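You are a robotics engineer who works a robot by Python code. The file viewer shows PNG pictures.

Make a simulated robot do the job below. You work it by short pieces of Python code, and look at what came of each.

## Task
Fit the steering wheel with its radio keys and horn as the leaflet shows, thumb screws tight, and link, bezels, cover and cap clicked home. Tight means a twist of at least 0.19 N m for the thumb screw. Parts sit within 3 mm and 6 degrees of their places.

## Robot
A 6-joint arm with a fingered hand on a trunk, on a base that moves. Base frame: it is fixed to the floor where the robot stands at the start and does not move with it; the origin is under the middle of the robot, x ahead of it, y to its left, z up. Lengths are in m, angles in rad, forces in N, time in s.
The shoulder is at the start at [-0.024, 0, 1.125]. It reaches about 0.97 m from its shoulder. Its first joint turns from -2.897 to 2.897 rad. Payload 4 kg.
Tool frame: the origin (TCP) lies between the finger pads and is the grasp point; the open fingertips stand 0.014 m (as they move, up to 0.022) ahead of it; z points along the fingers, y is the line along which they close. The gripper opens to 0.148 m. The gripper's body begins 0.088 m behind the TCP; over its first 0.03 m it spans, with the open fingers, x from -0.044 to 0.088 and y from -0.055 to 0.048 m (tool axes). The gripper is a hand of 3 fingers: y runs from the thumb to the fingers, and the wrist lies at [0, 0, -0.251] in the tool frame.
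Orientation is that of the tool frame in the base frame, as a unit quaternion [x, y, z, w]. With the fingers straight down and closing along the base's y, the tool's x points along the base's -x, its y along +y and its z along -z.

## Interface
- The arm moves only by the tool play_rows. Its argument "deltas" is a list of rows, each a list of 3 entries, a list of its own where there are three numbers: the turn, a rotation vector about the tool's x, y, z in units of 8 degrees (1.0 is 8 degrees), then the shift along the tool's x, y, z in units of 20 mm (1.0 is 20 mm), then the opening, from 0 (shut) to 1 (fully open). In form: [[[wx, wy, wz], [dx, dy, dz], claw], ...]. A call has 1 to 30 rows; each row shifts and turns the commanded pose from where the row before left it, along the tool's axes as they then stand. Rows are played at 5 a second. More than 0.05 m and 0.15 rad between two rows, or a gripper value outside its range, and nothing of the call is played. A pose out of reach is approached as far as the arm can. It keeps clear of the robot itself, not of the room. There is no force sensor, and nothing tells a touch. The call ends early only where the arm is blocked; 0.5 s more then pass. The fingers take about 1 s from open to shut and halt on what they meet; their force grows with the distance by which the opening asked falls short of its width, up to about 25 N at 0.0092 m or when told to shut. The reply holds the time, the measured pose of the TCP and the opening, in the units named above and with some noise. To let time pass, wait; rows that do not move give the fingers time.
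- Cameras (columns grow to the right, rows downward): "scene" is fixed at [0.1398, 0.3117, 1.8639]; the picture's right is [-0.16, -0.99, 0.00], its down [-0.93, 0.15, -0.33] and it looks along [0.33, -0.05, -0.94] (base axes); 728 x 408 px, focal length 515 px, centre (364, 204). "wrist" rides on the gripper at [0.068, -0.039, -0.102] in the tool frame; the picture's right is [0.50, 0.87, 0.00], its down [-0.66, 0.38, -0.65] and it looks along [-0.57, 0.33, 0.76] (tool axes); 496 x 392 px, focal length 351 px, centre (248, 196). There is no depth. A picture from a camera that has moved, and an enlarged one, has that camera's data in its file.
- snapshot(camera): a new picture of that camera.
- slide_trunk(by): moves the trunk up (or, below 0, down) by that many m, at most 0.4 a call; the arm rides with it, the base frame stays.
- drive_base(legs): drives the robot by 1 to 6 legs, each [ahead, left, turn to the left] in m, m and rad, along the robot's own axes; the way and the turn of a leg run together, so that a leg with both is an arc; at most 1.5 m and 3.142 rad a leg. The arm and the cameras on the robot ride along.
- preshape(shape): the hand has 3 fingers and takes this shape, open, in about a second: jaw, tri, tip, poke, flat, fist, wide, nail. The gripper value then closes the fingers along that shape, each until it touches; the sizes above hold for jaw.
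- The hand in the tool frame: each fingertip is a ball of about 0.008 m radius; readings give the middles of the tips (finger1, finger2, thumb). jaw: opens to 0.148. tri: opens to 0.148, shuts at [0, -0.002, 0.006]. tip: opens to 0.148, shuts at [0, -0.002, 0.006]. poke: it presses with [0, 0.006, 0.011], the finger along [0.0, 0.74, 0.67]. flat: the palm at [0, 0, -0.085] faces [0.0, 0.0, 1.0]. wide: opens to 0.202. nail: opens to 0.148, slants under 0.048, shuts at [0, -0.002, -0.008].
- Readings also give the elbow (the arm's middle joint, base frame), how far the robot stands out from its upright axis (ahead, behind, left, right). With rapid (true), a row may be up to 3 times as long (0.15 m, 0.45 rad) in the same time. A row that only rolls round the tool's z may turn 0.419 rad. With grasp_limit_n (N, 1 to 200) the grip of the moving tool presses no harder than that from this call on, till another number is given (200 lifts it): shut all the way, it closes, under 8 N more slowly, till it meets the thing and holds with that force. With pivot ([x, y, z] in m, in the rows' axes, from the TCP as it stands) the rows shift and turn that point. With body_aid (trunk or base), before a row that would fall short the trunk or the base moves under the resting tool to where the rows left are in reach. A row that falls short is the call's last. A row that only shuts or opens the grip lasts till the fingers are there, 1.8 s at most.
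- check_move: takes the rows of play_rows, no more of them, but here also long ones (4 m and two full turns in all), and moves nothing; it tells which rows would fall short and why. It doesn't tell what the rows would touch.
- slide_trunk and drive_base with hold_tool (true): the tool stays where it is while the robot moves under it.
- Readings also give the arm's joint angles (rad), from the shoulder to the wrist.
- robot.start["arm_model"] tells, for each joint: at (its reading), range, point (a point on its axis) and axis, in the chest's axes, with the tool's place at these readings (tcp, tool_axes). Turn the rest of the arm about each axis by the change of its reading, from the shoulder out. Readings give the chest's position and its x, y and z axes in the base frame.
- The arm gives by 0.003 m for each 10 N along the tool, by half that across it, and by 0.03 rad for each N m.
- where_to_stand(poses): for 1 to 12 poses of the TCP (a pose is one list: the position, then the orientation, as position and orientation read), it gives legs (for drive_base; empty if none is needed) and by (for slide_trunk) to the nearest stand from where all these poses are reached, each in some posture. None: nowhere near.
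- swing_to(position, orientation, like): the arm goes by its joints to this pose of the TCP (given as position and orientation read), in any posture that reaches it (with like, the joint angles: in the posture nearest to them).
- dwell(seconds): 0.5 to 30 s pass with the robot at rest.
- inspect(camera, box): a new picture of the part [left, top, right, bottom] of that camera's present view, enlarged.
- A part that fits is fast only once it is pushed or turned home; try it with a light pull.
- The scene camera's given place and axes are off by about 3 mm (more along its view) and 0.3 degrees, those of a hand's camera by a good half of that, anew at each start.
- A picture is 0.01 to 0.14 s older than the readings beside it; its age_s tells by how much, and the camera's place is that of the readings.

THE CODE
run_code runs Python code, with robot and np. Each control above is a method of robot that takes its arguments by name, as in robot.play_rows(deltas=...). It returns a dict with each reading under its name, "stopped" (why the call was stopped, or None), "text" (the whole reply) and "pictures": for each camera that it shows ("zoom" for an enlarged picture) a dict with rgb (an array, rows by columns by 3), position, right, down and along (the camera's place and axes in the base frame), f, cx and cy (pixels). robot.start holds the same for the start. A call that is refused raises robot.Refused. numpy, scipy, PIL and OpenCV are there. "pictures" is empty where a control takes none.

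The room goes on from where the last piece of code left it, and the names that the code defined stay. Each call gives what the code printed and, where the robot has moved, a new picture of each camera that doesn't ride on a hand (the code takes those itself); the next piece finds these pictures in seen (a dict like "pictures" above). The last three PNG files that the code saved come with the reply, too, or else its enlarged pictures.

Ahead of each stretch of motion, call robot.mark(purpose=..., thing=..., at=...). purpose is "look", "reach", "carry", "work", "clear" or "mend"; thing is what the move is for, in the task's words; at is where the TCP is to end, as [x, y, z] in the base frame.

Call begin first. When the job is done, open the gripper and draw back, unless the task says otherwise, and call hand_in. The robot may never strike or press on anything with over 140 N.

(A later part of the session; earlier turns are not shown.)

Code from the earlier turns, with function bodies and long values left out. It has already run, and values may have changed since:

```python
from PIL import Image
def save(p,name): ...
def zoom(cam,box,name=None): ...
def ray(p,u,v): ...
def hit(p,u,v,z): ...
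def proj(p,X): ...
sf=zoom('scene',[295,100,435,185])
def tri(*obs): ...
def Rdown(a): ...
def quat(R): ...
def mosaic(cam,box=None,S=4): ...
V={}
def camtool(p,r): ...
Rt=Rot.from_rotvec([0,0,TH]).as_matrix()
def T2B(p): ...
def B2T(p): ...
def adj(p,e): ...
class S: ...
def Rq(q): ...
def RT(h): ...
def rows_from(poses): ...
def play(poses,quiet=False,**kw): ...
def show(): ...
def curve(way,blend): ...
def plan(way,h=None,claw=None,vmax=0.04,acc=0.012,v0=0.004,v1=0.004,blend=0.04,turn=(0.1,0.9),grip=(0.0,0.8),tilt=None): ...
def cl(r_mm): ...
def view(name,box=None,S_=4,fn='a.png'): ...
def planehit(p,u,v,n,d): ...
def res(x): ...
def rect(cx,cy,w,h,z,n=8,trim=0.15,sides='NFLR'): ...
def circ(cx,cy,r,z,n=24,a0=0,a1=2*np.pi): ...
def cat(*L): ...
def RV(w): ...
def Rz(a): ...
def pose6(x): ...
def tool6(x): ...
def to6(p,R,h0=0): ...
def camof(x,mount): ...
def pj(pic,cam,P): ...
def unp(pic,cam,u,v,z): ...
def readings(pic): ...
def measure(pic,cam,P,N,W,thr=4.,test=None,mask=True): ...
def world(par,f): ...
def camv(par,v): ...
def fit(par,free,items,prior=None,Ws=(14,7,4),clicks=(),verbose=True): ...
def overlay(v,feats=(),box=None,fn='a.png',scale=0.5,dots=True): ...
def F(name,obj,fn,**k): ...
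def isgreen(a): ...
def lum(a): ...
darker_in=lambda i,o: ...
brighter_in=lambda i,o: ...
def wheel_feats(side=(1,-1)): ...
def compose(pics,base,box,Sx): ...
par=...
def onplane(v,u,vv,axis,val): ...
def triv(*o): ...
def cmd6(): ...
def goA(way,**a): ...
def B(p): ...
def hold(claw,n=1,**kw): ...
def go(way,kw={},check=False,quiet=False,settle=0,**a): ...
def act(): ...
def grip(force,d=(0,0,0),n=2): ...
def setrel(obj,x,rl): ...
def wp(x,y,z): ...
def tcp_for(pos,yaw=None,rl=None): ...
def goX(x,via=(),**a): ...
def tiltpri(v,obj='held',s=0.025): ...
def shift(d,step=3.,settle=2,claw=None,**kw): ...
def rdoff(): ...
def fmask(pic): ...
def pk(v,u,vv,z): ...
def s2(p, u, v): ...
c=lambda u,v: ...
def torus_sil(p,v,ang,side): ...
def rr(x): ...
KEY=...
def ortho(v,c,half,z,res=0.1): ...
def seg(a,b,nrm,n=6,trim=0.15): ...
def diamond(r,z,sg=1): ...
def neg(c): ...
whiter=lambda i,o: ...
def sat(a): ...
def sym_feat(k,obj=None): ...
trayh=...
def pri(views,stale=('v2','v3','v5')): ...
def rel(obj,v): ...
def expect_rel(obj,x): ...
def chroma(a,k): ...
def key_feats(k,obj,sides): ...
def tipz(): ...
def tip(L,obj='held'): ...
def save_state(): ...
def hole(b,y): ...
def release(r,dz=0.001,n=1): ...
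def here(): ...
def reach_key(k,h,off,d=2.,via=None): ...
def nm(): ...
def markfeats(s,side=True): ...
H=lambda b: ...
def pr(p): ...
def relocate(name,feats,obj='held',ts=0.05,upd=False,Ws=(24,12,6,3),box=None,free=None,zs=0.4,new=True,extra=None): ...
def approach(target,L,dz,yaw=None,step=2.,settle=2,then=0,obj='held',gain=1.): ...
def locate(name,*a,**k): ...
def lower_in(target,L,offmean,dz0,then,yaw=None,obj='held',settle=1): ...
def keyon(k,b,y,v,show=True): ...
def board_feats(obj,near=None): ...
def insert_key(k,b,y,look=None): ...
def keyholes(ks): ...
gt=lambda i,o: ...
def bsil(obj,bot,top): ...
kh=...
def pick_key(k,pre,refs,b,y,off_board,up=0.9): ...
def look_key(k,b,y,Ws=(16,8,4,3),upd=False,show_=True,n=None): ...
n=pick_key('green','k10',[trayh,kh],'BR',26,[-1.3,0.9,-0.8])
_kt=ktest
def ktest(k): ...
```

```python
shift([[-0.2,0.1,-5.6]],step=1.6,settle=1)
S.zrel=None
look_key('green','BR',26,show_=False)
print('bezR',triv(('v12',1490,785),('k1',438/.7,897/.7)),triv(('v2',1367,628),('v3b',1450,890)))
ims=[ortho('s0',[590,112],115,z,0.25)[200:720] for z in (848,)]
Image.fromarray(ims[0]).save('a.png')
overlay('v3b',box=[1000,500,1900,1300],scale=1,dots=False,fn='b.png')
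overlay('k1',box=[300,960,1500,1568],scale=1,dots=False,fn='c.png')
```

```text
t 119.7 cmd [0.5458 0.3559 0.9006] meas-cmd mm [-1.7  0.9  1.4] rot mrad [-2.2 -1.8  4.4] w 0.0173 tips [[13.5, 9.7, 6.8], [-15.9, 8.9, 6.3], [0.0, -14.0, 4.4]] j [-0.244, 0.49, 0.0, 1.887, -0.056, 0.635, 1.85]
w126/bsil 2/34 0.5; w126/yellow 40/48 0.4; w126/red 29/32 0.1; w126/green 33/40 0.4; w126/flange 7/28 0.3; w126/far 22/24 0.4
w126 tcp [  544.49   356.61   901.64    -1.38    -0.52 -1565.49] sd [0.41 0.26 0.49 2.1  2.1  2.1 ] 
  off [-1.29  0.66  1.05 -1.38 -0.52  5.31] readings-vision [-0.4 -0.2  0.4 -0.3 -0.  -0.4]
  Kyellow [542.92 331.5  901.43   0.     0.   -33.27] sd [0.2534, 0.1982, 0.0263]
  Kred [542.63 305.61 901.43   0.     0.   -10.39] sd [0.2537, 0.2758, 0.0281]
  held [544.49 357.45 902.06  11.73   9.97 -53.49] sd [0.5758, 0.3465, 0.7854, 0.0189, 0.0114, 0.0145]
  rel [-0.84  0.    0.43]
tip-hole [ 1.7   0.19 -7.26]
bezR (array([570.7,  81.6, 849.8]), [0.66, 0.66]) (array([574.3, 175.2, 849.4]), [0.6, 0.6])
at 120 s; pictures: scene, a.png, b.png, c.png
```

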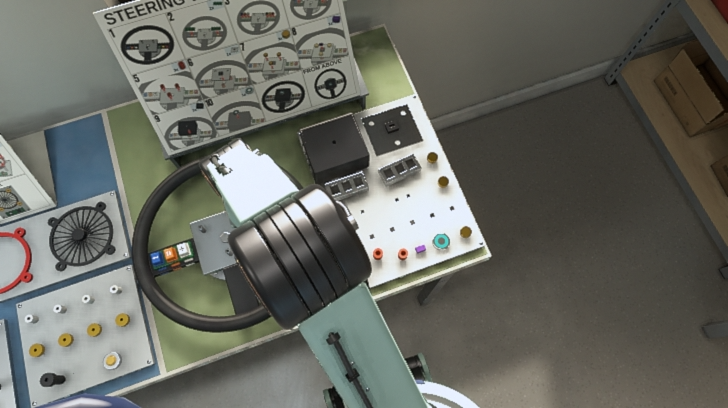

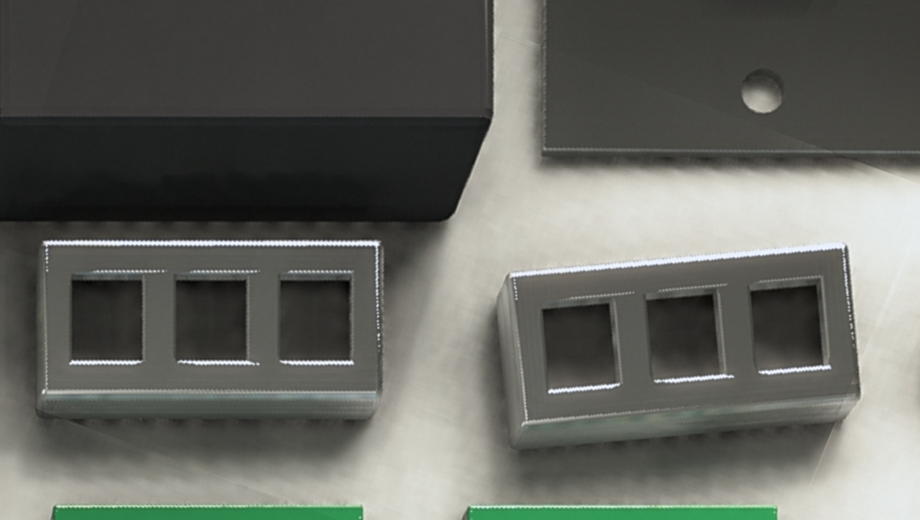

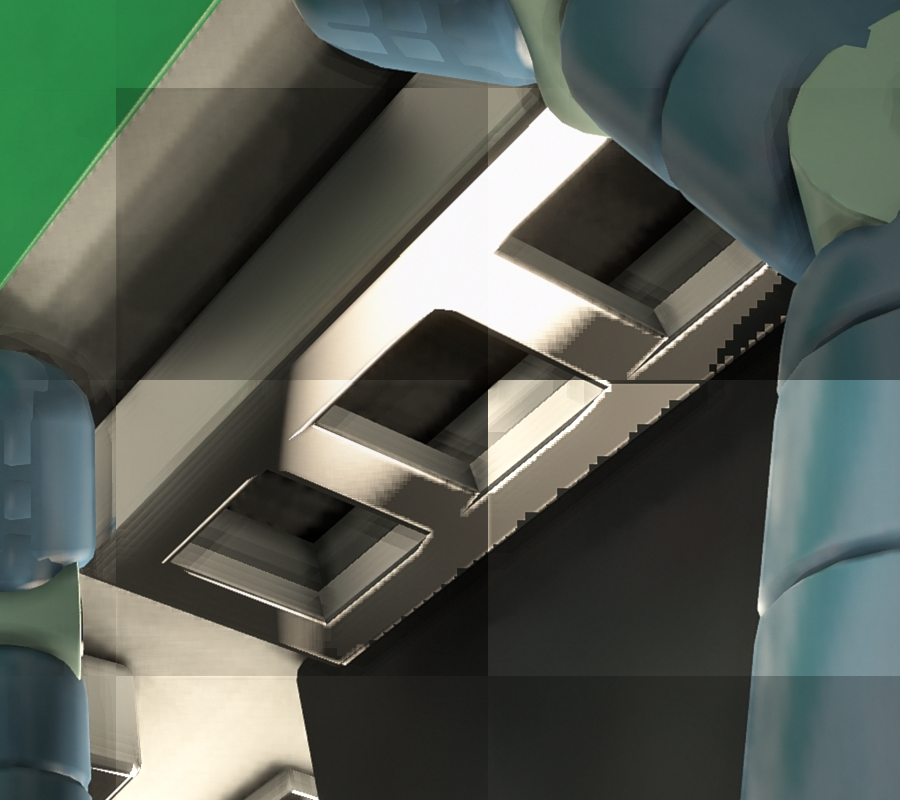

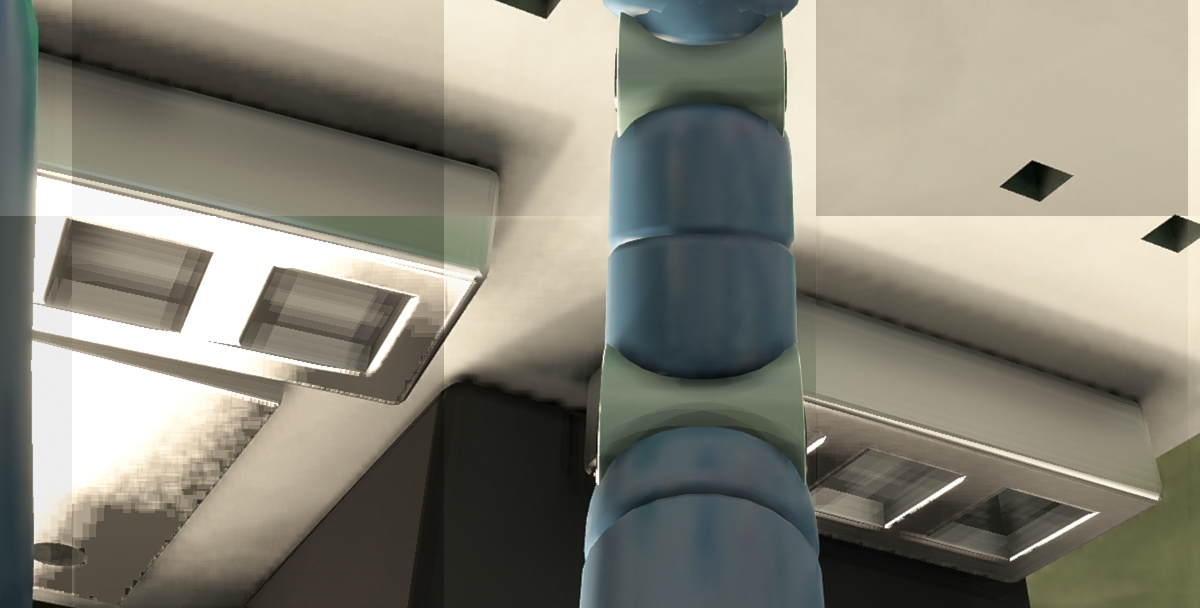

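```python
par['zR']=np.array([571.,56.5,849.5,0,0,0.085]);par['zL']=np.array([575.,174.5,849.5,0,0,0.]);par['zd']=np.array([38.6,84.6,22.,18.,15.5])
def bez_feats(obj,bot='',top='',win='NFLR',mask=True):
    L=[F('win',obj,lambda p:cat(*[rect(0,y,p['zd'][2],p['zd'][3],0,7,0.15,win) for y in(-26,0,26)]),thr=3,mask=mask)]
    if bot or top: L.append(F('zsil',obj,lambda p:cat(*[rect(0,0,p['zd'][0],p['zd'][1],z,20 if s in'NF' else 9,0.08,s) for ss,z in((bot,-p['zd'][4]),(top,-0.4)) for s in ss]),thr=2,mask=mask))
    return L
I={'s0':bez_feats('zR','NL','FR')+bez_feats('zL','N','FR'),'v1':bez_feats('zR','NL','F')+bez_feats('zL','N','FR'),'v2':bez_feats('zL','NL','FR'),'v3b':bez_feats('zL','NL','FR'),'v12':bez_feats('zR','NL','FR'),
 'k1':bez_feats('zR','N','FL')+bez_feats('zL','N','FL'),'v6':bez_feats('zR','NL','FR')+bez_feats('zL','NL','FR'),'v11':bez_feats('zL','NL','FR'),'k7':bez_feats('zR','NR','FL')+bez_feats('zL','NR','FL'),'k6':bez_feats('zL','N','FL')}
sdv=fit(par,dict(zR=[0,1,2,5],zL=[0,1,2,5],zd=None),[(v,f) for v in I for f in I[v]],lambda p:[[(p['zR'][2]-p['zL'][2])/0.05]],Ws=(16,8,5,3))
for k in('zR','zL','zd'): print(k,par[k])
print('cover NR top',triv(('v1',425,582),('v3b',1310,1390) if False else ('v2',1310,1255),s2(sf,384,262)),'NL top',triv(('v1',856,758),s2(sf,121,349)),'FR',triv(('v1',331,843),s2(sf,303,64)),'FL',triv(('v1',710,977),s2(sf,52,143)))
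print('cover bottom NR',pk('v2',1247,930,834),pk('k1',745,1340,834),pk('v1',490,462,834),'NL',pk('v1',868,630,834))
overlay('v12',box=[950,500,1850,1300],scale=0.8);overlay('v6',box=[300,800,950,1450],scale=1,fn='b.png')
```

```text
s0/win 37/84 0.6; s0/zsil 17/58 0.4; s0/win 45/84 0.5; s0/zsil 31/49 0.5; v1/win 48/84 0.5; v1/zsil 36/49 0.4; v1/win 58/84 0.4; v1/zsil 37/49 0.3; v2/win 31/84 0.5; v2/zsil 19/58 0.5; v3b/win 36/84 0.8; v3b/zsil 24/58 1.1; v12/win 7/84 0.3; v12/zsil 2/58 0.6; k1/win 6/84 1.5; k1/zsil 0/49 2.6; k1/win 45/84 0.5; k1/zsil 19/49 0.2; v6/win 64/84 0.4; v6/zsil 19/58 0.8; v6/win 68/84 0.3; v6/zsil 35/58 1.0; v11/win 42/84 0.7; v11/zsil 36/58 0.6; k7/win 10/84 0.8; k7/zsil 2/58 1.3; k7/win 34/84 0.2; k7/zsil 20/58 0.3; k6/win 21/84 0.5; k6/zsil 11/49 0.3
zR [570.4031  56.6398 850.9936   0.       0.       0.0885]
zL [574.5576 174.4234 851.0021   0.       0.      -0.0001]
zd [38.4583 84.1406 21.7952 18.6615 16.6641]
cover NR top (array([606.4, 112.8, 895.3]), [0.41, 0.76, 0.36]) NL top (array([608.9, 231.5, 891. ]), [0.37, 0.37]) FR (array([708.9, 112.8, 895. ]), [0.16, 0.16]) FL (array([709.8, 229.4, 894.9]), [0.59, 0.59])
cover bottom NR [606.3 111.3 834. ] [607.7 112.  834. ] [606.8 112.4 834. ] NL [605.6 229.6 834. ]
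at 120 s; pictures: a.png, b.png
```

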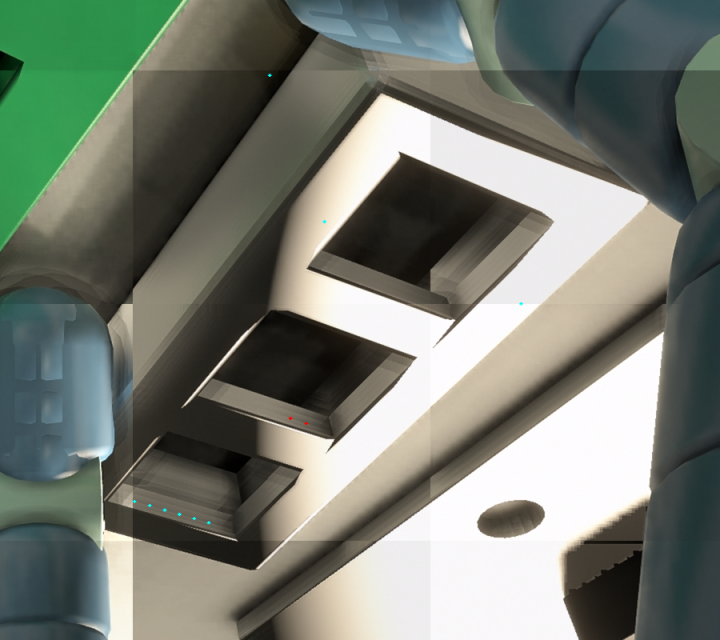

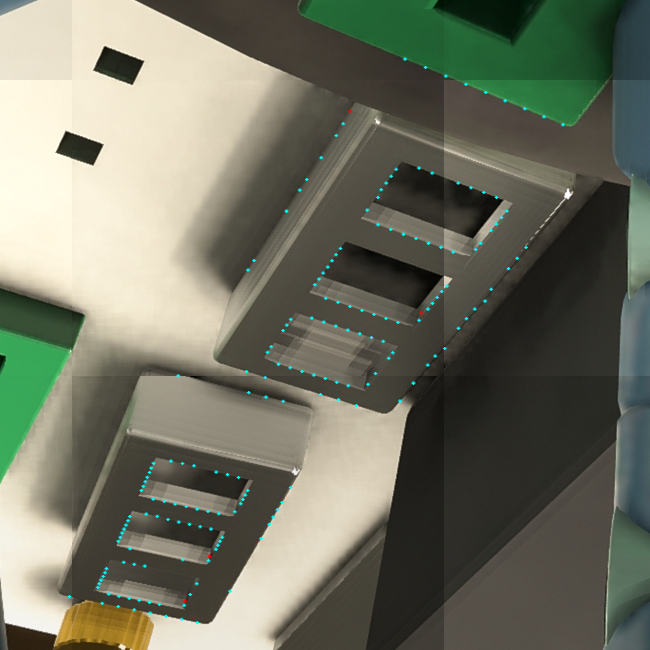

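```python
par['zR0']=par['zR'].copy()
c=lambda u,v:(950+u/.8,500+v/.8)
cl_=[('v12','zR',[x,y,0])+c(u,v) for x,y,u,v in [(-11,35.2,400,153),(11,35.2,553,221),(-11,16.8,307,268),(11,16.8,453,319),(-11,9.2,272,311),(11,9.2,416,357),(11,-16.8,301,469),(11,-9.2,333,439)]]
fit(par,dict(zR=[0,1,5]),[],clicks=cl_,Ws=(0,));print(par['zR'])
I={'v12':bez_feats('zR','NL','FR'),'k1':bez_feats('zR','N','FL'),'k7':bez_feats('zR','NR','FL')}
fit(par,dict(zR=[0,1,5]),[(v,f) for v in I for f in I[v]],Ws=(10,5,3));print(par['zR'])
overlay('k7',box=[650,1100,1750,1568],scale=0.9)
```

```text
[572.6425  54.8402 850.9936   0.       0.       0.0901]
v12/win 52/84 1.2; v12/zsil 29/58 0.5; k1/win 22/84 0.6; k1/zsil 19/49 0.4; k7/win 25/84 0.7; k7/zsil 29/58 0.4
[572.7128  54.9395 850.9936   0.       0.       0.0875]
at 120 s; pictures: a.png
```

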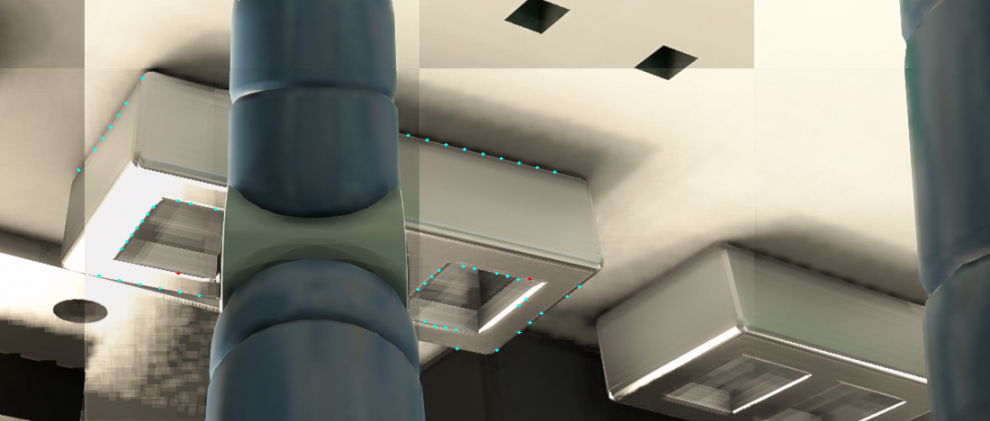

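```python
robot.mark(purpose='clear',thing='green key',at=B(here()+[0,0,40]))
release(22.5,dz=0.0)
def op(obj,xyz):
    p,R=pose6(par[obj]);return p+R@np.array(xyz,float)
t=op('zR',[0,19,0.5]);robot.mark(purpose='reach',thing='right bezel',at=B(t))
S.off=np.array([-0.8,0.5,-0.8,0,0,0.005])
a=here()
goA([[a[0],a[1],945],[t[0],t[1],945],t],h=-np.pi/2+par['zR'][5]-0.005,claw=cl(37.5),vmax=0.042,v1=0.002,settle=2,blend=0.035,turn=(0.1,0.8),grip=(0.15,0.6))
kh=keyholes(list(KEY))
relocate('z1',[trayh,kh]+bez_feats('zR','F','N'),obj=None,upd=True,Ws=(30,16,8,4,3),free=dict(zR=[0,1,5]))
overlay('z1',scale=0.6);zoom('scene',[230,195,330,255],'b.png')
```

```text
t 123.9 cmd [0.5719 0.0734 0.8523] meas-cmd mm [0.5 2.4 1.7] rot mrad [0.1 2.  4.2] w 0.059 tips [[32.5, 20.1, 6.5], [-32.9, 18.5, 5.8], [-0.7, -37.3, 6.5]] j [0.323, 0.665, 0.0, 1.726, 0.072, 0.627, 1.103]
z1/trayholes 18/80 0.3; z1/keyholes 36/120 0.1; z1/win 43/84 0.3; z1/zsil 15/40 0.6
z1 tcp [  571.57    75.51   852.04    -0.18     1.81 -1485.01] sd [0.26 0.18 0.23 1.7  1.5  1.5 ] 
  off [-0.28  2.14 -0.26 -0.18  1.81  3.29] readings-vision [0.3 0.2 1.5 0.4 0.3 0.9]
  zR [572.89  54.75 850.99   0.     0.    95.73] sd [0.2052, 0.1863, 0.0028]
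at 124 s; pictures: scene, a.png, b.png
```

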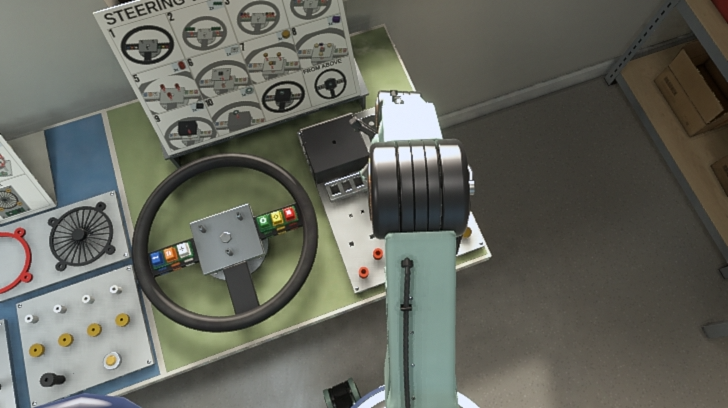

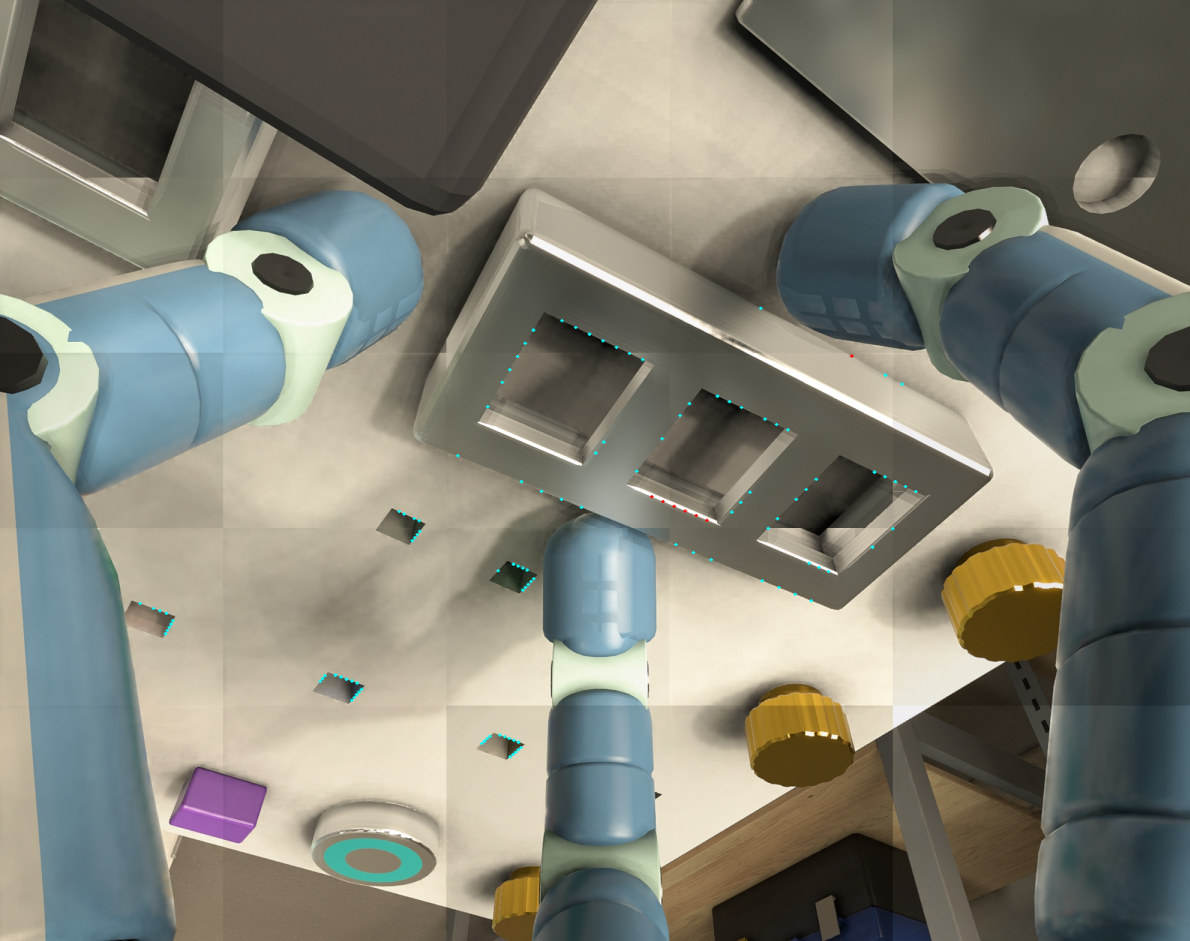

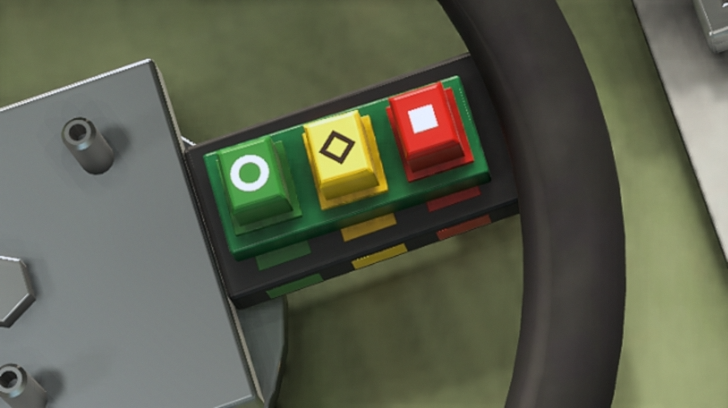

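```python
locate('z1',[trayh,kh]+bez_feats('zR','FL','NR'),free=dict(zR=[0,1,2,5],zd=None),new=False,Ws=(10,6,3),extra=lambda p:[(p['zd']-[38.5,84.3,21.8,18.6,16.7])/0.5,[(p['zR'][2]-851)/0.3]])
overlay('z1',box=[650,280,1700,1050],scale=0.9,fn='b.png')
grip(15,d=(-0.4,-1.3,-0.4))
S.rel=expect_rel('zR',cmd6()+rdoff());S.zrel=(par['zR'][2]-851.6,tipz())
relocate('z2',[trayh,kh]+bez_feats('held','FL','NR'),Ws=(30,16,8,4,3),zs=1.)
overlay('z2',box=[650,280,1700,1050],scale=0.9)
```

```text
z1/trayholes 17/80 0.4; z1/keyholes 38/120 0.1; z1/win 75/84 0.2; z1/zsil 36/58 0.5
z1 tcp [  571.59    75.51   852.02    -0.4      2.08 -1485.08] sd [0.28 0.18 0.25 1.6  1.6  1.5 ] 
  off [-0.27  2.14 -0.28 -0.4   2.08  3.22] readings-vision [0.3 0.2 1.5 0.7 0.1 1. ]
  zR [572.82  55.18 851.05   0.     0.    95.37] sd [0.2707, 0.2061, 0.2394, 0.0024]
  zd [38.38 84.3  22.01 17.84 17.29] sd [0.2189, 0.2327, 0.1034, 0.0971, 0.3258]
t 125.6 cmd [0.5715 0.0721 0.8519] meas-cmd mm [0.5 2.  0.4] rot mrad [2.1 1.9 4.2] w 0.0445 tips [[24.2, 14.6, 4.7], [-25.7, 13.5, 4.8], [0.7, -28.7, 4.9]] j [0.325, 0.667, 0.0, 1.724, 0.073, 0.627, 1.1]
z2/trayholes 20/80 0.1; z2/keyholes 24/120 0.1; z2/win 77/84 0.2; z2/zsil 23/58 0.4
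z2 tcp [  571.5     73.7    851.65     1.16     0.75 -1485.43] sd [0.44 0.22 0.48 2.   1.9  1.6 ] 
  off [ 0.05  1.64 -0.25  1.16  0.75  2.87] readings-vision [-0.4  0.   0.8  0.4  0.1  0. ]
  held [573.78  55.23 852.47  -3.38   1.67  94.67] sd [0.4575, 0.2562, 0.5304, 0.0044, 0.0051, 0.0033]
  rel [18.6   0.69  0.84]
at 126 s; pictures: scene, b.png, a.png
```

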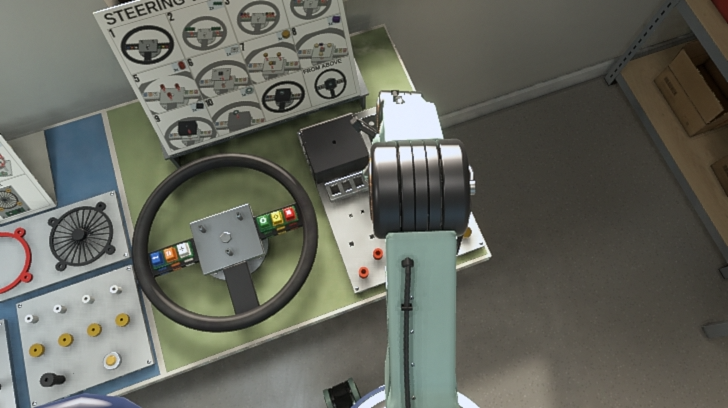

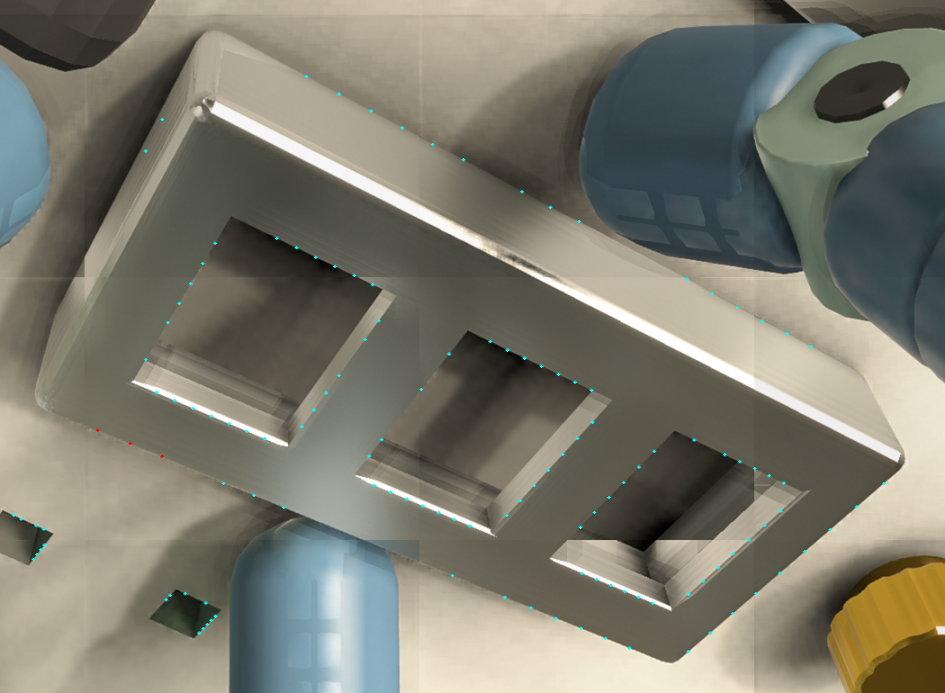

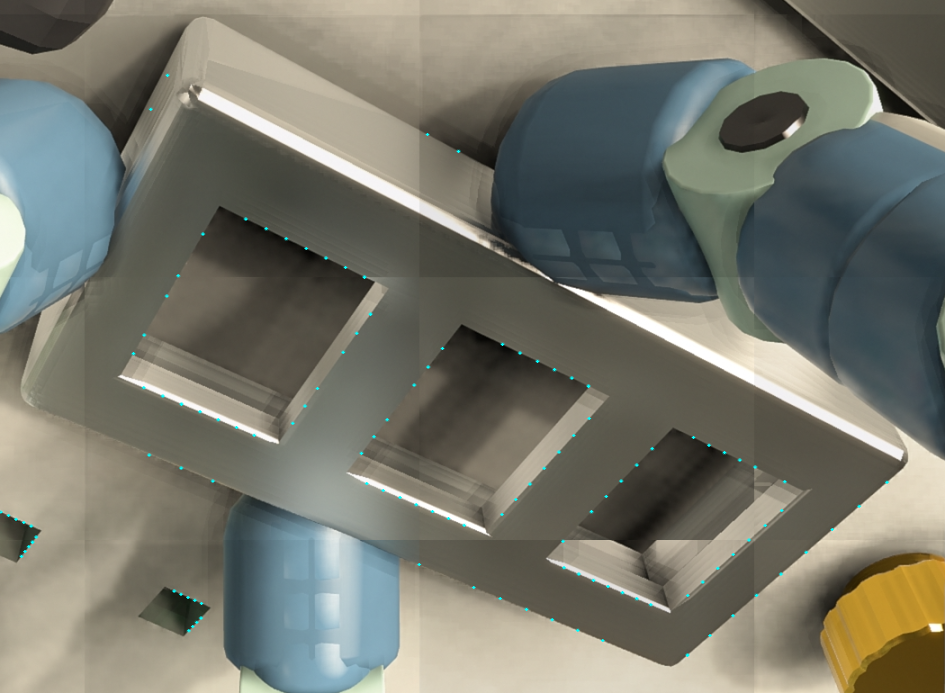

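```python
robot.mark(purpose='carry',thing='right bezel over its keys',at=B(wp(0,-107+18.6,16.5)))
S.off=np.array([-1.6,0.7,-0.3,0,0,0.004])
x=tcp_for(wp(0,-107,17.2+30));a=here()
goX(x,via=[[a[0],a[1],948],[x[0],x[1],948]],vmax=0.04,v1=0.003,settle=2,blend=0.03,turn=(0.25,0.8))
STUD=dict(R=(30,-38),L=(30,38),N=(-34,0))
par['st']=np.array([25.8,2.3,3.6,4.5,0,0.])
def stud_feats(ks): 
    return [F('stud'+k,'wheel',lambda p,k=k:cat(circ(*STUD[k],p['st'][1],p['st'][0],14),circ(*STUD[k],p['st'][2],p['st'][0],18)),thr=4,W=0.6) for k in ks]
print(pk('w124',200+288/.6,35/.6,901)-wp(30,-38,0),pk('w125',200+279/.6,55/.6,901)-wp(30,-38,0))
view('z3');V['z3']['c6']=cmd6();par['z3']=cmd6()+rdoff();setrel('held',par['z3'],S.rel)
overlay('z3',bez_feats('held','FL','NR')+stud_feats('R')+[bsil('BR','FL','')],scale=0.7)
```

```text
t 128.7 cmd [0.5438 0.3494 0.922 ] meas-cmd mm [-0.8  0.1  1.5] rot mrad [1.7 2.7 2.7] w 0.0445 tips [[24.2, 14.6, 4.7], [-25.7, 13.5, 4.8], [0.7, -28.7, 4.9]] j [-0.229, 0.443, 0.0, 1.894, -0.038, 0.675, 1.834]
[-0.0689 -0.1941 25.7155] [-0.1689  0.0059 25.7155]
at 129 s; pictures: scene, a.png
```

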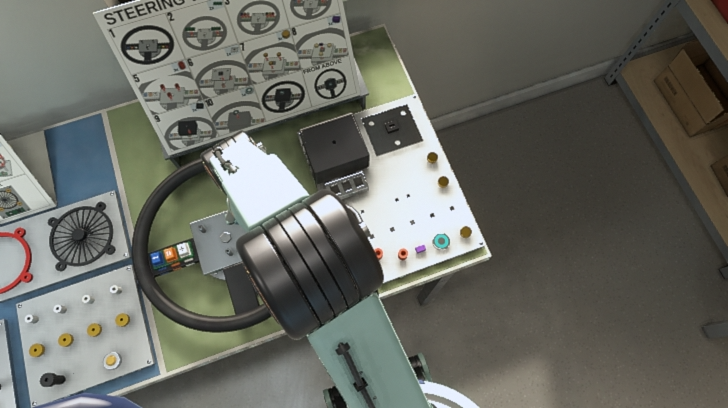

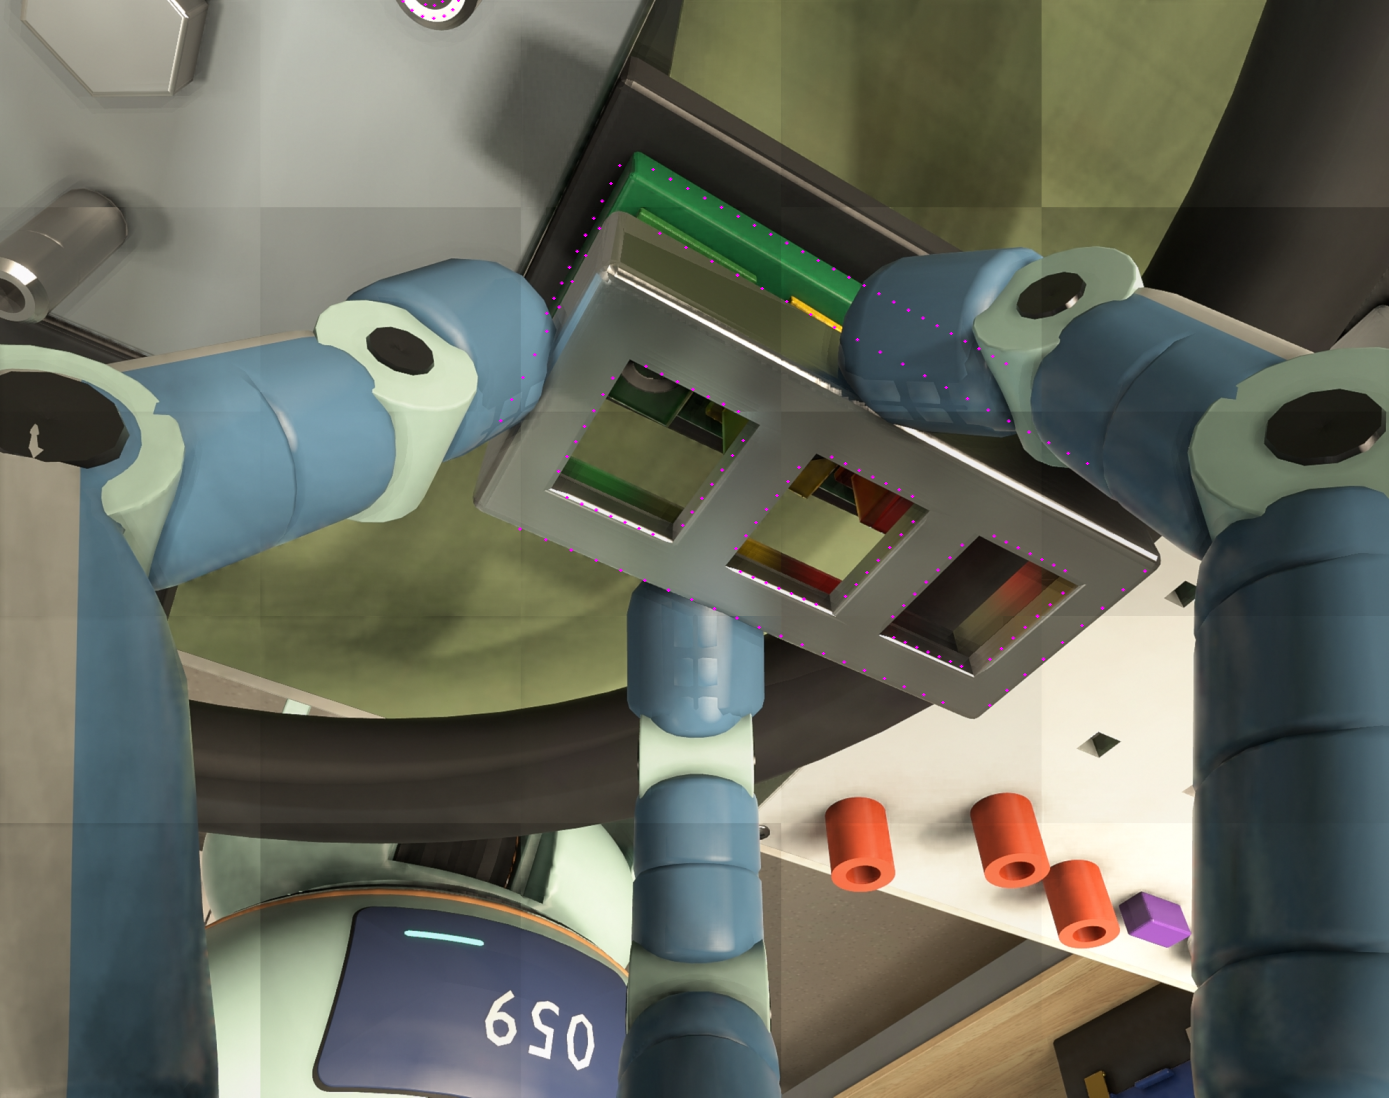

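```python
fit(par,dict(st=[0,1,2]),[(v,f) for v in('w123','w124','w125') for f in stud_feats('R')]+[('v16',f) for f in stud_feats('NR')]+[('v13',f) for f in stud_feats('LR')]+[('s0',f) for f in stud_feats('NRL')],Ws=(8,5,3));print(par['st'])
par['hx']=np.array([6.5,11.,0.])
print([ (pk('v16',u/.7,v/.7,882)-par['wheel'][:3]) for u,v in [(399,656),(440,637),(484,651),(493,684),(452,703),(405,688)]])
relocate('z3',[bsil('BR','FL','')]+stud_feats('R')+bez_feats('held','','NR'),Ws=(16,8,4,3),zs=1.,new=False,upd=True)
print('err',tip(17)-hole('BR',0),par['held'][3:]*1e3)
overlay('z3',box=[400,0,1750,1100],scale=0.6)
```

```text
w123/studR 2/32 0.6; w124/studR 3/32 0.3; v16/studN 24/32 0.3; v16/studR 21/32 0.4; v13/studL 15/32 0.2; v13/studR 25/32 0.2; s0/studN 27/32 0.3; s0/studR 30/32 0.2; s0/studL 26/32 0.2
[25.5941  2.4825  3.7173  4.5     0.      0.    ]
[array([-10.612 ,  -0.3281,   6.7155]), array([-4.812 ,  9.9719,  6.7155]), array([ 5.088 , 10.5719,  6.7155]), array([10.988 ,  1.2719,  6.7155]), array([ 5.288 , -9.6281,  6.7155]), array([-5.912 , -9.9281,  6.7155])]
z3/bsil 7/34 0.9; z3/studR 1/32 0.4; z3/win 70/84 0.3; z3/zsil 22/29 0.1
z3 tcp [  542.46   349.52   924.52     5.58     1.22 -1582.45] sd [0.4  0.19 1.32 2.1  2.1  2.1 ] 
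  off [-1.33  0.08  2.5   1.14  2.56  2.78] readings-vision [ 0.2 -0.7 -0.6  0.1 -0.1  0. ]
  held [542.3  330.38 925.21  -6.35  -6.33 -13.45] sd [0.4532, 0.2435, 1.3478, 0.0053, 0.0057, 0.0041]
  rel [19.14  0.06  0.79]
err [-0.2973 -1.2711 22.8775] [ -6.3509  -6.3251 -13.4503]
at 129 s; pictures: a.png
```

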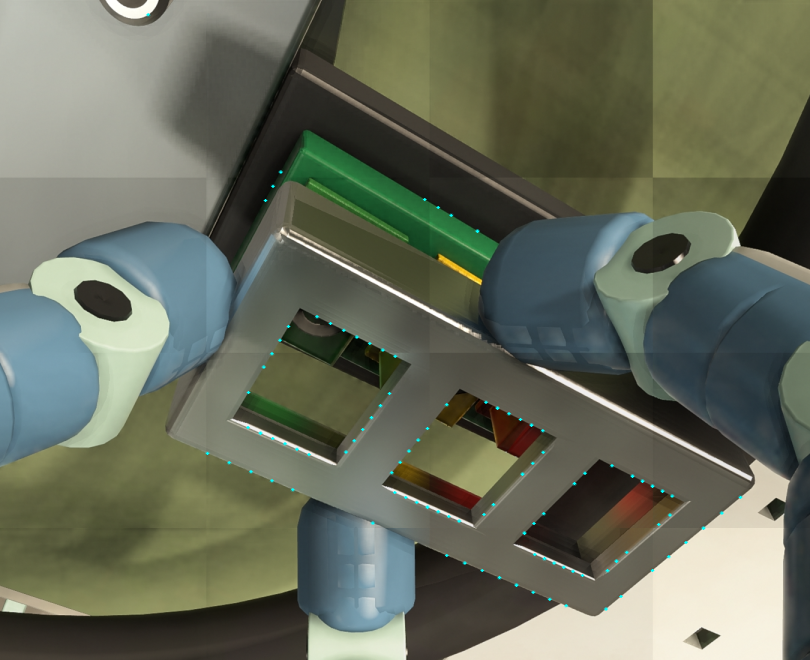

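```python
def hexf(): 
    def fn(p):
        z,r,a0=p['hx'];a=a0+np.arange(7)*np.pi/3;P=np.c_[r*np.cos(a),r*np.sin(a),np.full(7,z)]
        return cat(*[seg(P[i],P[i+1],np.r_[(P[i]+P[i+1])[:2],0],6) for i in range(6)])
    return F('hex','wheel',fn,thr=2,mask=False)
par['hx']=np.array([6.5,11.1,0.07])
def stud_feats(ks): 
    return [F('stud'+k,'wheel',lambda p,k=k:cat(circ(*STUD[k],p['st'][1],p['st'][0],14),circ(*STUD[k],p['st'][2],p['st'][0],18)),thr=4,W=0.6,mask=False) for k in ks]
overlay('w125',stud_feats('R')+[hexf()],box=[0,0,900,330],scale=1.4,dots=False)
overlay('z3',stud_feats('RN')+[hexf(),bsil('BR','FL','')],box=[0,0,1300,500],scale=1.1,dots=False,fn='b.png')
```

```text
at 129 s; pictures: a.png, b.png
```

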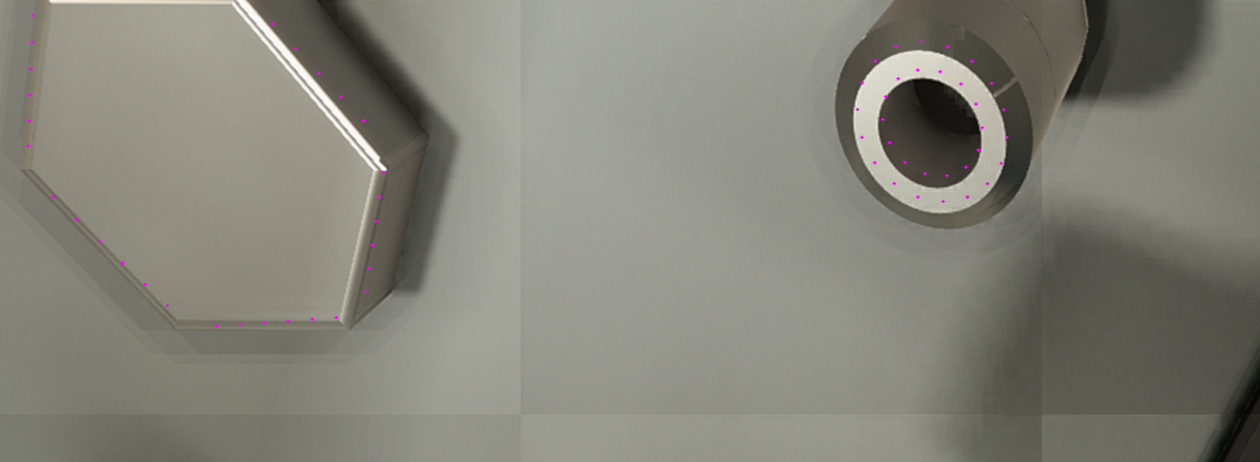

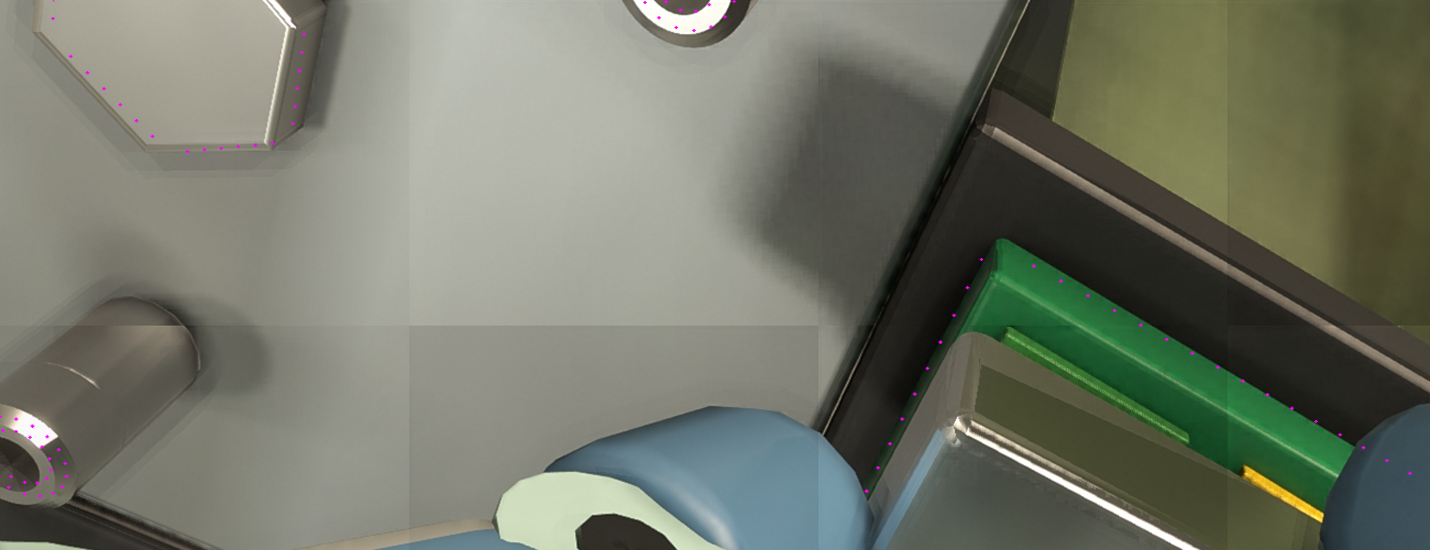

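```python
par['hx']=np.array([6.2,10.9,0.03])
I={'s0':stud_feats('NRL')+[hexf()],'v1':stud_feats('NRL')+[hexf()],'v13':wheel_feats((1,))[:1]+stud_feats('LR')+[hexf()],'v16':markfeats(1,False)+markfeats(-1,False)+stud_feats('NR')+[hexf()],
 'w124':stud_feats('R')+[hexf()],'w125':stud_feats('R')+[hexf()],'w108':markfeats(1)+[hexf()],'z3':stud_feats('RN')+[hexf()]}
views=['v13','v16','w124','w125','w108','z3'];free=dict(st=[0,1,2],hx=None);free.update({v:None for v in views})
sdv=fit(par,free,[(v,f) for v in I for f in I[v]],pri(views),Ws=(24,14,8,4,3))
for k in free: print(k,par[k],sdv[k][:3])
relocate('z3',[bsil('BR','FL',''),hexf()]+stud_feats('RN')+bez_feats('held','','NR'),Ws=(24,16,8,4,3),zs=1.,new=False,upd=True,free=dict(BR=[0,1,5]),extra=lambda p:[(p['BR'][:2]-wp(0,-107,0)[:2])/0.5])
print('err',tip(17)-hole('BR',0),par['held'][3:]*1e3,wp(0,-107,0))
overlay('z3',box=[0,0,1300,600],scale=0.9)
```

```text
s0/studN 23/32 0.2; s0/studR 23/32 0.2; s0/studL 24/32 0.4; s0/hex 28/36 0.8; v1/studN 16/32 0.5; v1/studR 11/32 0.4; v1/studL 14/32 0.2; v1/hex 27/36 0.5; v13/marks1 16/72 0.0; v13/studL 13/32 0.3; v13/studR 18/32 0.3; v13/hex 17/36 0.2; v16/mtop 26/42 0.4; v16/mtop 31/42 0.3; v16/studN 19/32 0.3; v16/studR 23/32 0.2; v16/hex 16/36 0.2; w124/studR 25/32 0.1; w124/hex 21/36 0.2; w125/studR 29/32 0.2; w125/hex 22/36 0.2; w108/mtop 9/42 0.4; w108/msh 23/36 0.2; w108/msv 12/18 0.1; w108/hex 20/36 0.1; z3/studR 2/32 0.3; z3/studN 1/32 1.1; z3/hex 11/36 0.2
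st [25.5385  2.5699  3.8113  4.5     0.      0.    ] [0.1136, 0.0334, 0.0303]
hx [ 6.8828 10.3836  0.0024] [0.1226, 0.038, 0.0106]
v13 [552.8363 543.3765 907.4094  -0.0011  -0.0003   0.0029] [0.0762, 0.0935, 0.2111]
v16 [547.3928 544.8634 930.022   -0.0035  -0.0018  -0.0009] [0.0894, 0.1771, 0.2623]
w124 [543.2991 355.8801 913.0277  -0.0021  -0.0015  -1.5656] [0.128, 0.0638, 0.29]
w125 [544.0517 356.2386 907.4056  -0.0013  -0.0009  -1.566 ] [0.1247, 0.0587, 0.278]
w108 [541.8169 521.6058 913.0773  -0.0016   0.0012   1.5752] [0.0822, 0.0905, 0.1927]
z3 [542.7919 348.9451 923.8047   0.0056   0.0011  -1.5826] [0.2412, 0.205, 0.4245]
z3/bsil 17/34 0.1; z3/hex 11/36 0.5; z3/studR 6/32 0.1; z3/studN 11/32 0.3; z3/win 66/84 0.2; z3/zsil 22/29 0.1
z3 tcp [  542.21   349.39   922.53     5.46     1.28 -1582.3 ] sd [0.22 0.16 0.42 2.   2.   1.4 ] 
  off [-1.58 -0.05  0.51  1.02  2.62  2.93] readings-vision [ 0.4 -0.6  1.4  0.2 -0.1 -0.1]
  BR [542.82 331.79 885.33   0.     0.   -27.86] sd [0.2037, 0.219, 0.0072]
  held [542.01 330.23 923.15  -7.69  -5.38 -12.64] sd [0.3113, 0.2217, 0.5537, 0.0058, 0.006, 0.0041]
  rel [19.16  0.02  0.73]
err [-0.7219 -1.6889 20.8234] [ -7.6906  -5.3764 -12.6442] [542.6907 331.5282 875.2845]
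at 129 s; pictures: a.png
```

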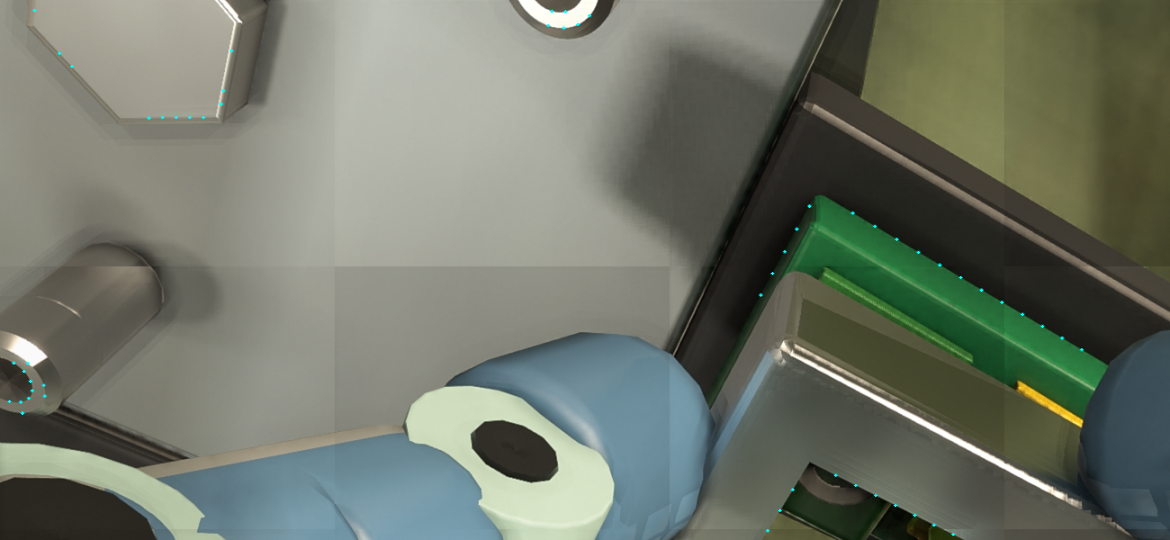

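```python
def look_bez(b,refs,sides,Ws=(16,8,4,3),upd=False,zs=1.,show_=True):
    n=nm();s=1 if b=='BL' else -1
    relocate(n,refs+bez_feats('held',*sides),Ws=Ws,zs=zs,upd=upd,ts=0.1)
    print('bottom - seat',(tip(17.1)-wp(0,107*s,0)).round(2),'vs board',(tip(17.1)-hole(b,0))[:2].round(2),'tilt',(par['held'][3:]*1e3).round(0))
    if show_: overlay(n,box=[0,0,1800,1150],scale=0.55)
    return n
approach(hole('BR',0),17,13.5,yaw=-0.02,step=4,gain=0.9)
refs=[hexf()]+stud_feats('RN')
look_bez('BR',refs,('','NR'),upd=True)
```

```text
shift [  0.65   1.52 -13.5 ] 0
t 130.0 cmd [0.5444 0.351  0.9085] meas-cmd mm [-1.   0.1  1.8] rot mrad [1.5 0.7 2.7] w 0.0444 tips [[25.5, 15.5, 5.5], [-24.8, 15.2, 5.2], [0.1, -27.6, 4.7]] j [-0.232, 0.471, 0.0, 1.892, -0.04, 0.649, 1.84]
w127/hex 17/36 0.5; w127/studR 25/32 0.2; w127/win 73/84 0.3; w127/zsil 22/29 0.2
w127 tcp [  543.39   351.56   909.54     6.56     0.42 -1581.66] sd [0.18 0.08 0.46 2.1  2.   1.6 ] 
  off [-1.05  0.6   1.01  2.13  1.77  3.57] readings-vision [ 0.  -0.4  0.8  0.1 -0.3 -0.6]
  held [543.67 331.86 909.9    2.03   1.22  -3.03] sd [0.2772, 0.1654, 0.5698, 0.005, 0.0057, 0.0037]
  rel [19.69  0.5   0.49]
bottom - seat [ 0.96  0.37 17.51] vs board [0.83 0.11] tilt [ 2.  1. -3.]
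at 130 s; pictures: scene, a.png
```

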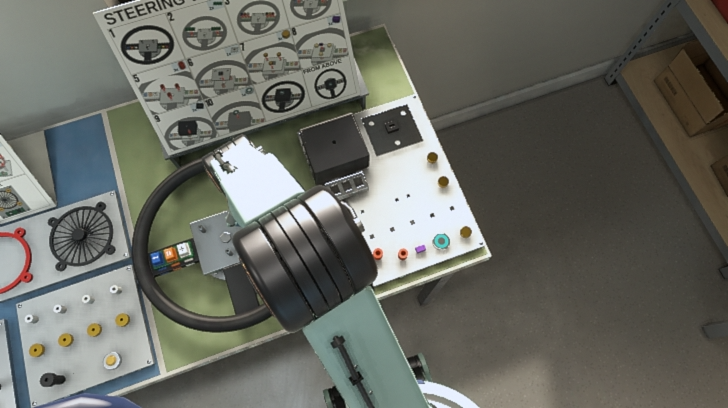

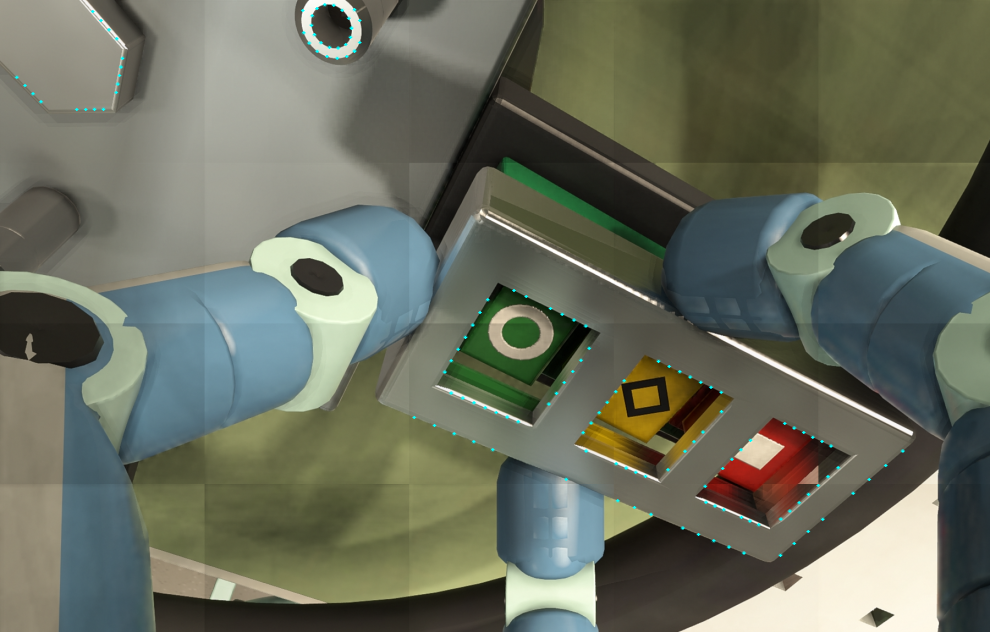

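```python
for k,y in(('green',26),('yellow',0),('red',-26)): keyon(k,'BR',y,S.lastview)
approach(hole('BR',0),17,2.5,yaw=-0.02,step=1.5,gain=0.9,then=10,settle=1)
look_bez('BR',refs,('','NR'))
```

```text
green vs nominal place [ 0.98 -0.31] 0.0
yellow vs nominal place [-0.14 -0.21] -0.058
red vs nominal place [-0.41 -0.45] -0.025
shift [-0.41 -0.1  -2.5 ] -0.017
t 132.2 cmd [0.544  0.3509 0.896 ] meas-cmd mm [0.3 0.1 0.2] rot mrad [1.8 2.7 3.5] w 0.0444 tips [[25.5, 15.5, 5.5], [-24.8, 15.2, 5.2], [0.1, -27.6, 4.7]] j [-0.232, 0.494, 0.0, 1.897, -0.042, 0.62, 1.855]
w128/hex 11/36 0.2; w128/studR 1/32 1.7; w128/win 47/84 0.2; w128/zsil 23/29 0.2
w128 tcp [  543.29   351.28   898.06     6.4      1.45 -1597.77] sd [0.9  0.64 1.72 2.1  2.1  1.9 ] 
  off [-0.74  0.42  2.03  1.99  2.87  4.43] readings-vision [ 0.   0.  -1.3 -0.1 -0.2 -0.3]
  held [543.18 331.43 898.44   1.37   1.05 -23.09] sd [0.9352, 0.6585, 1.7531, 0.0056, 0.0061, 0.0041]
  rel [19.85  0.42  0.51]
bottom - seat [ 0.47 -0.08  6.05] vs board [ 0.34 -0.34] tilt [  1.   1. -23.]
at 132 s; pictures: scene, a.png
```

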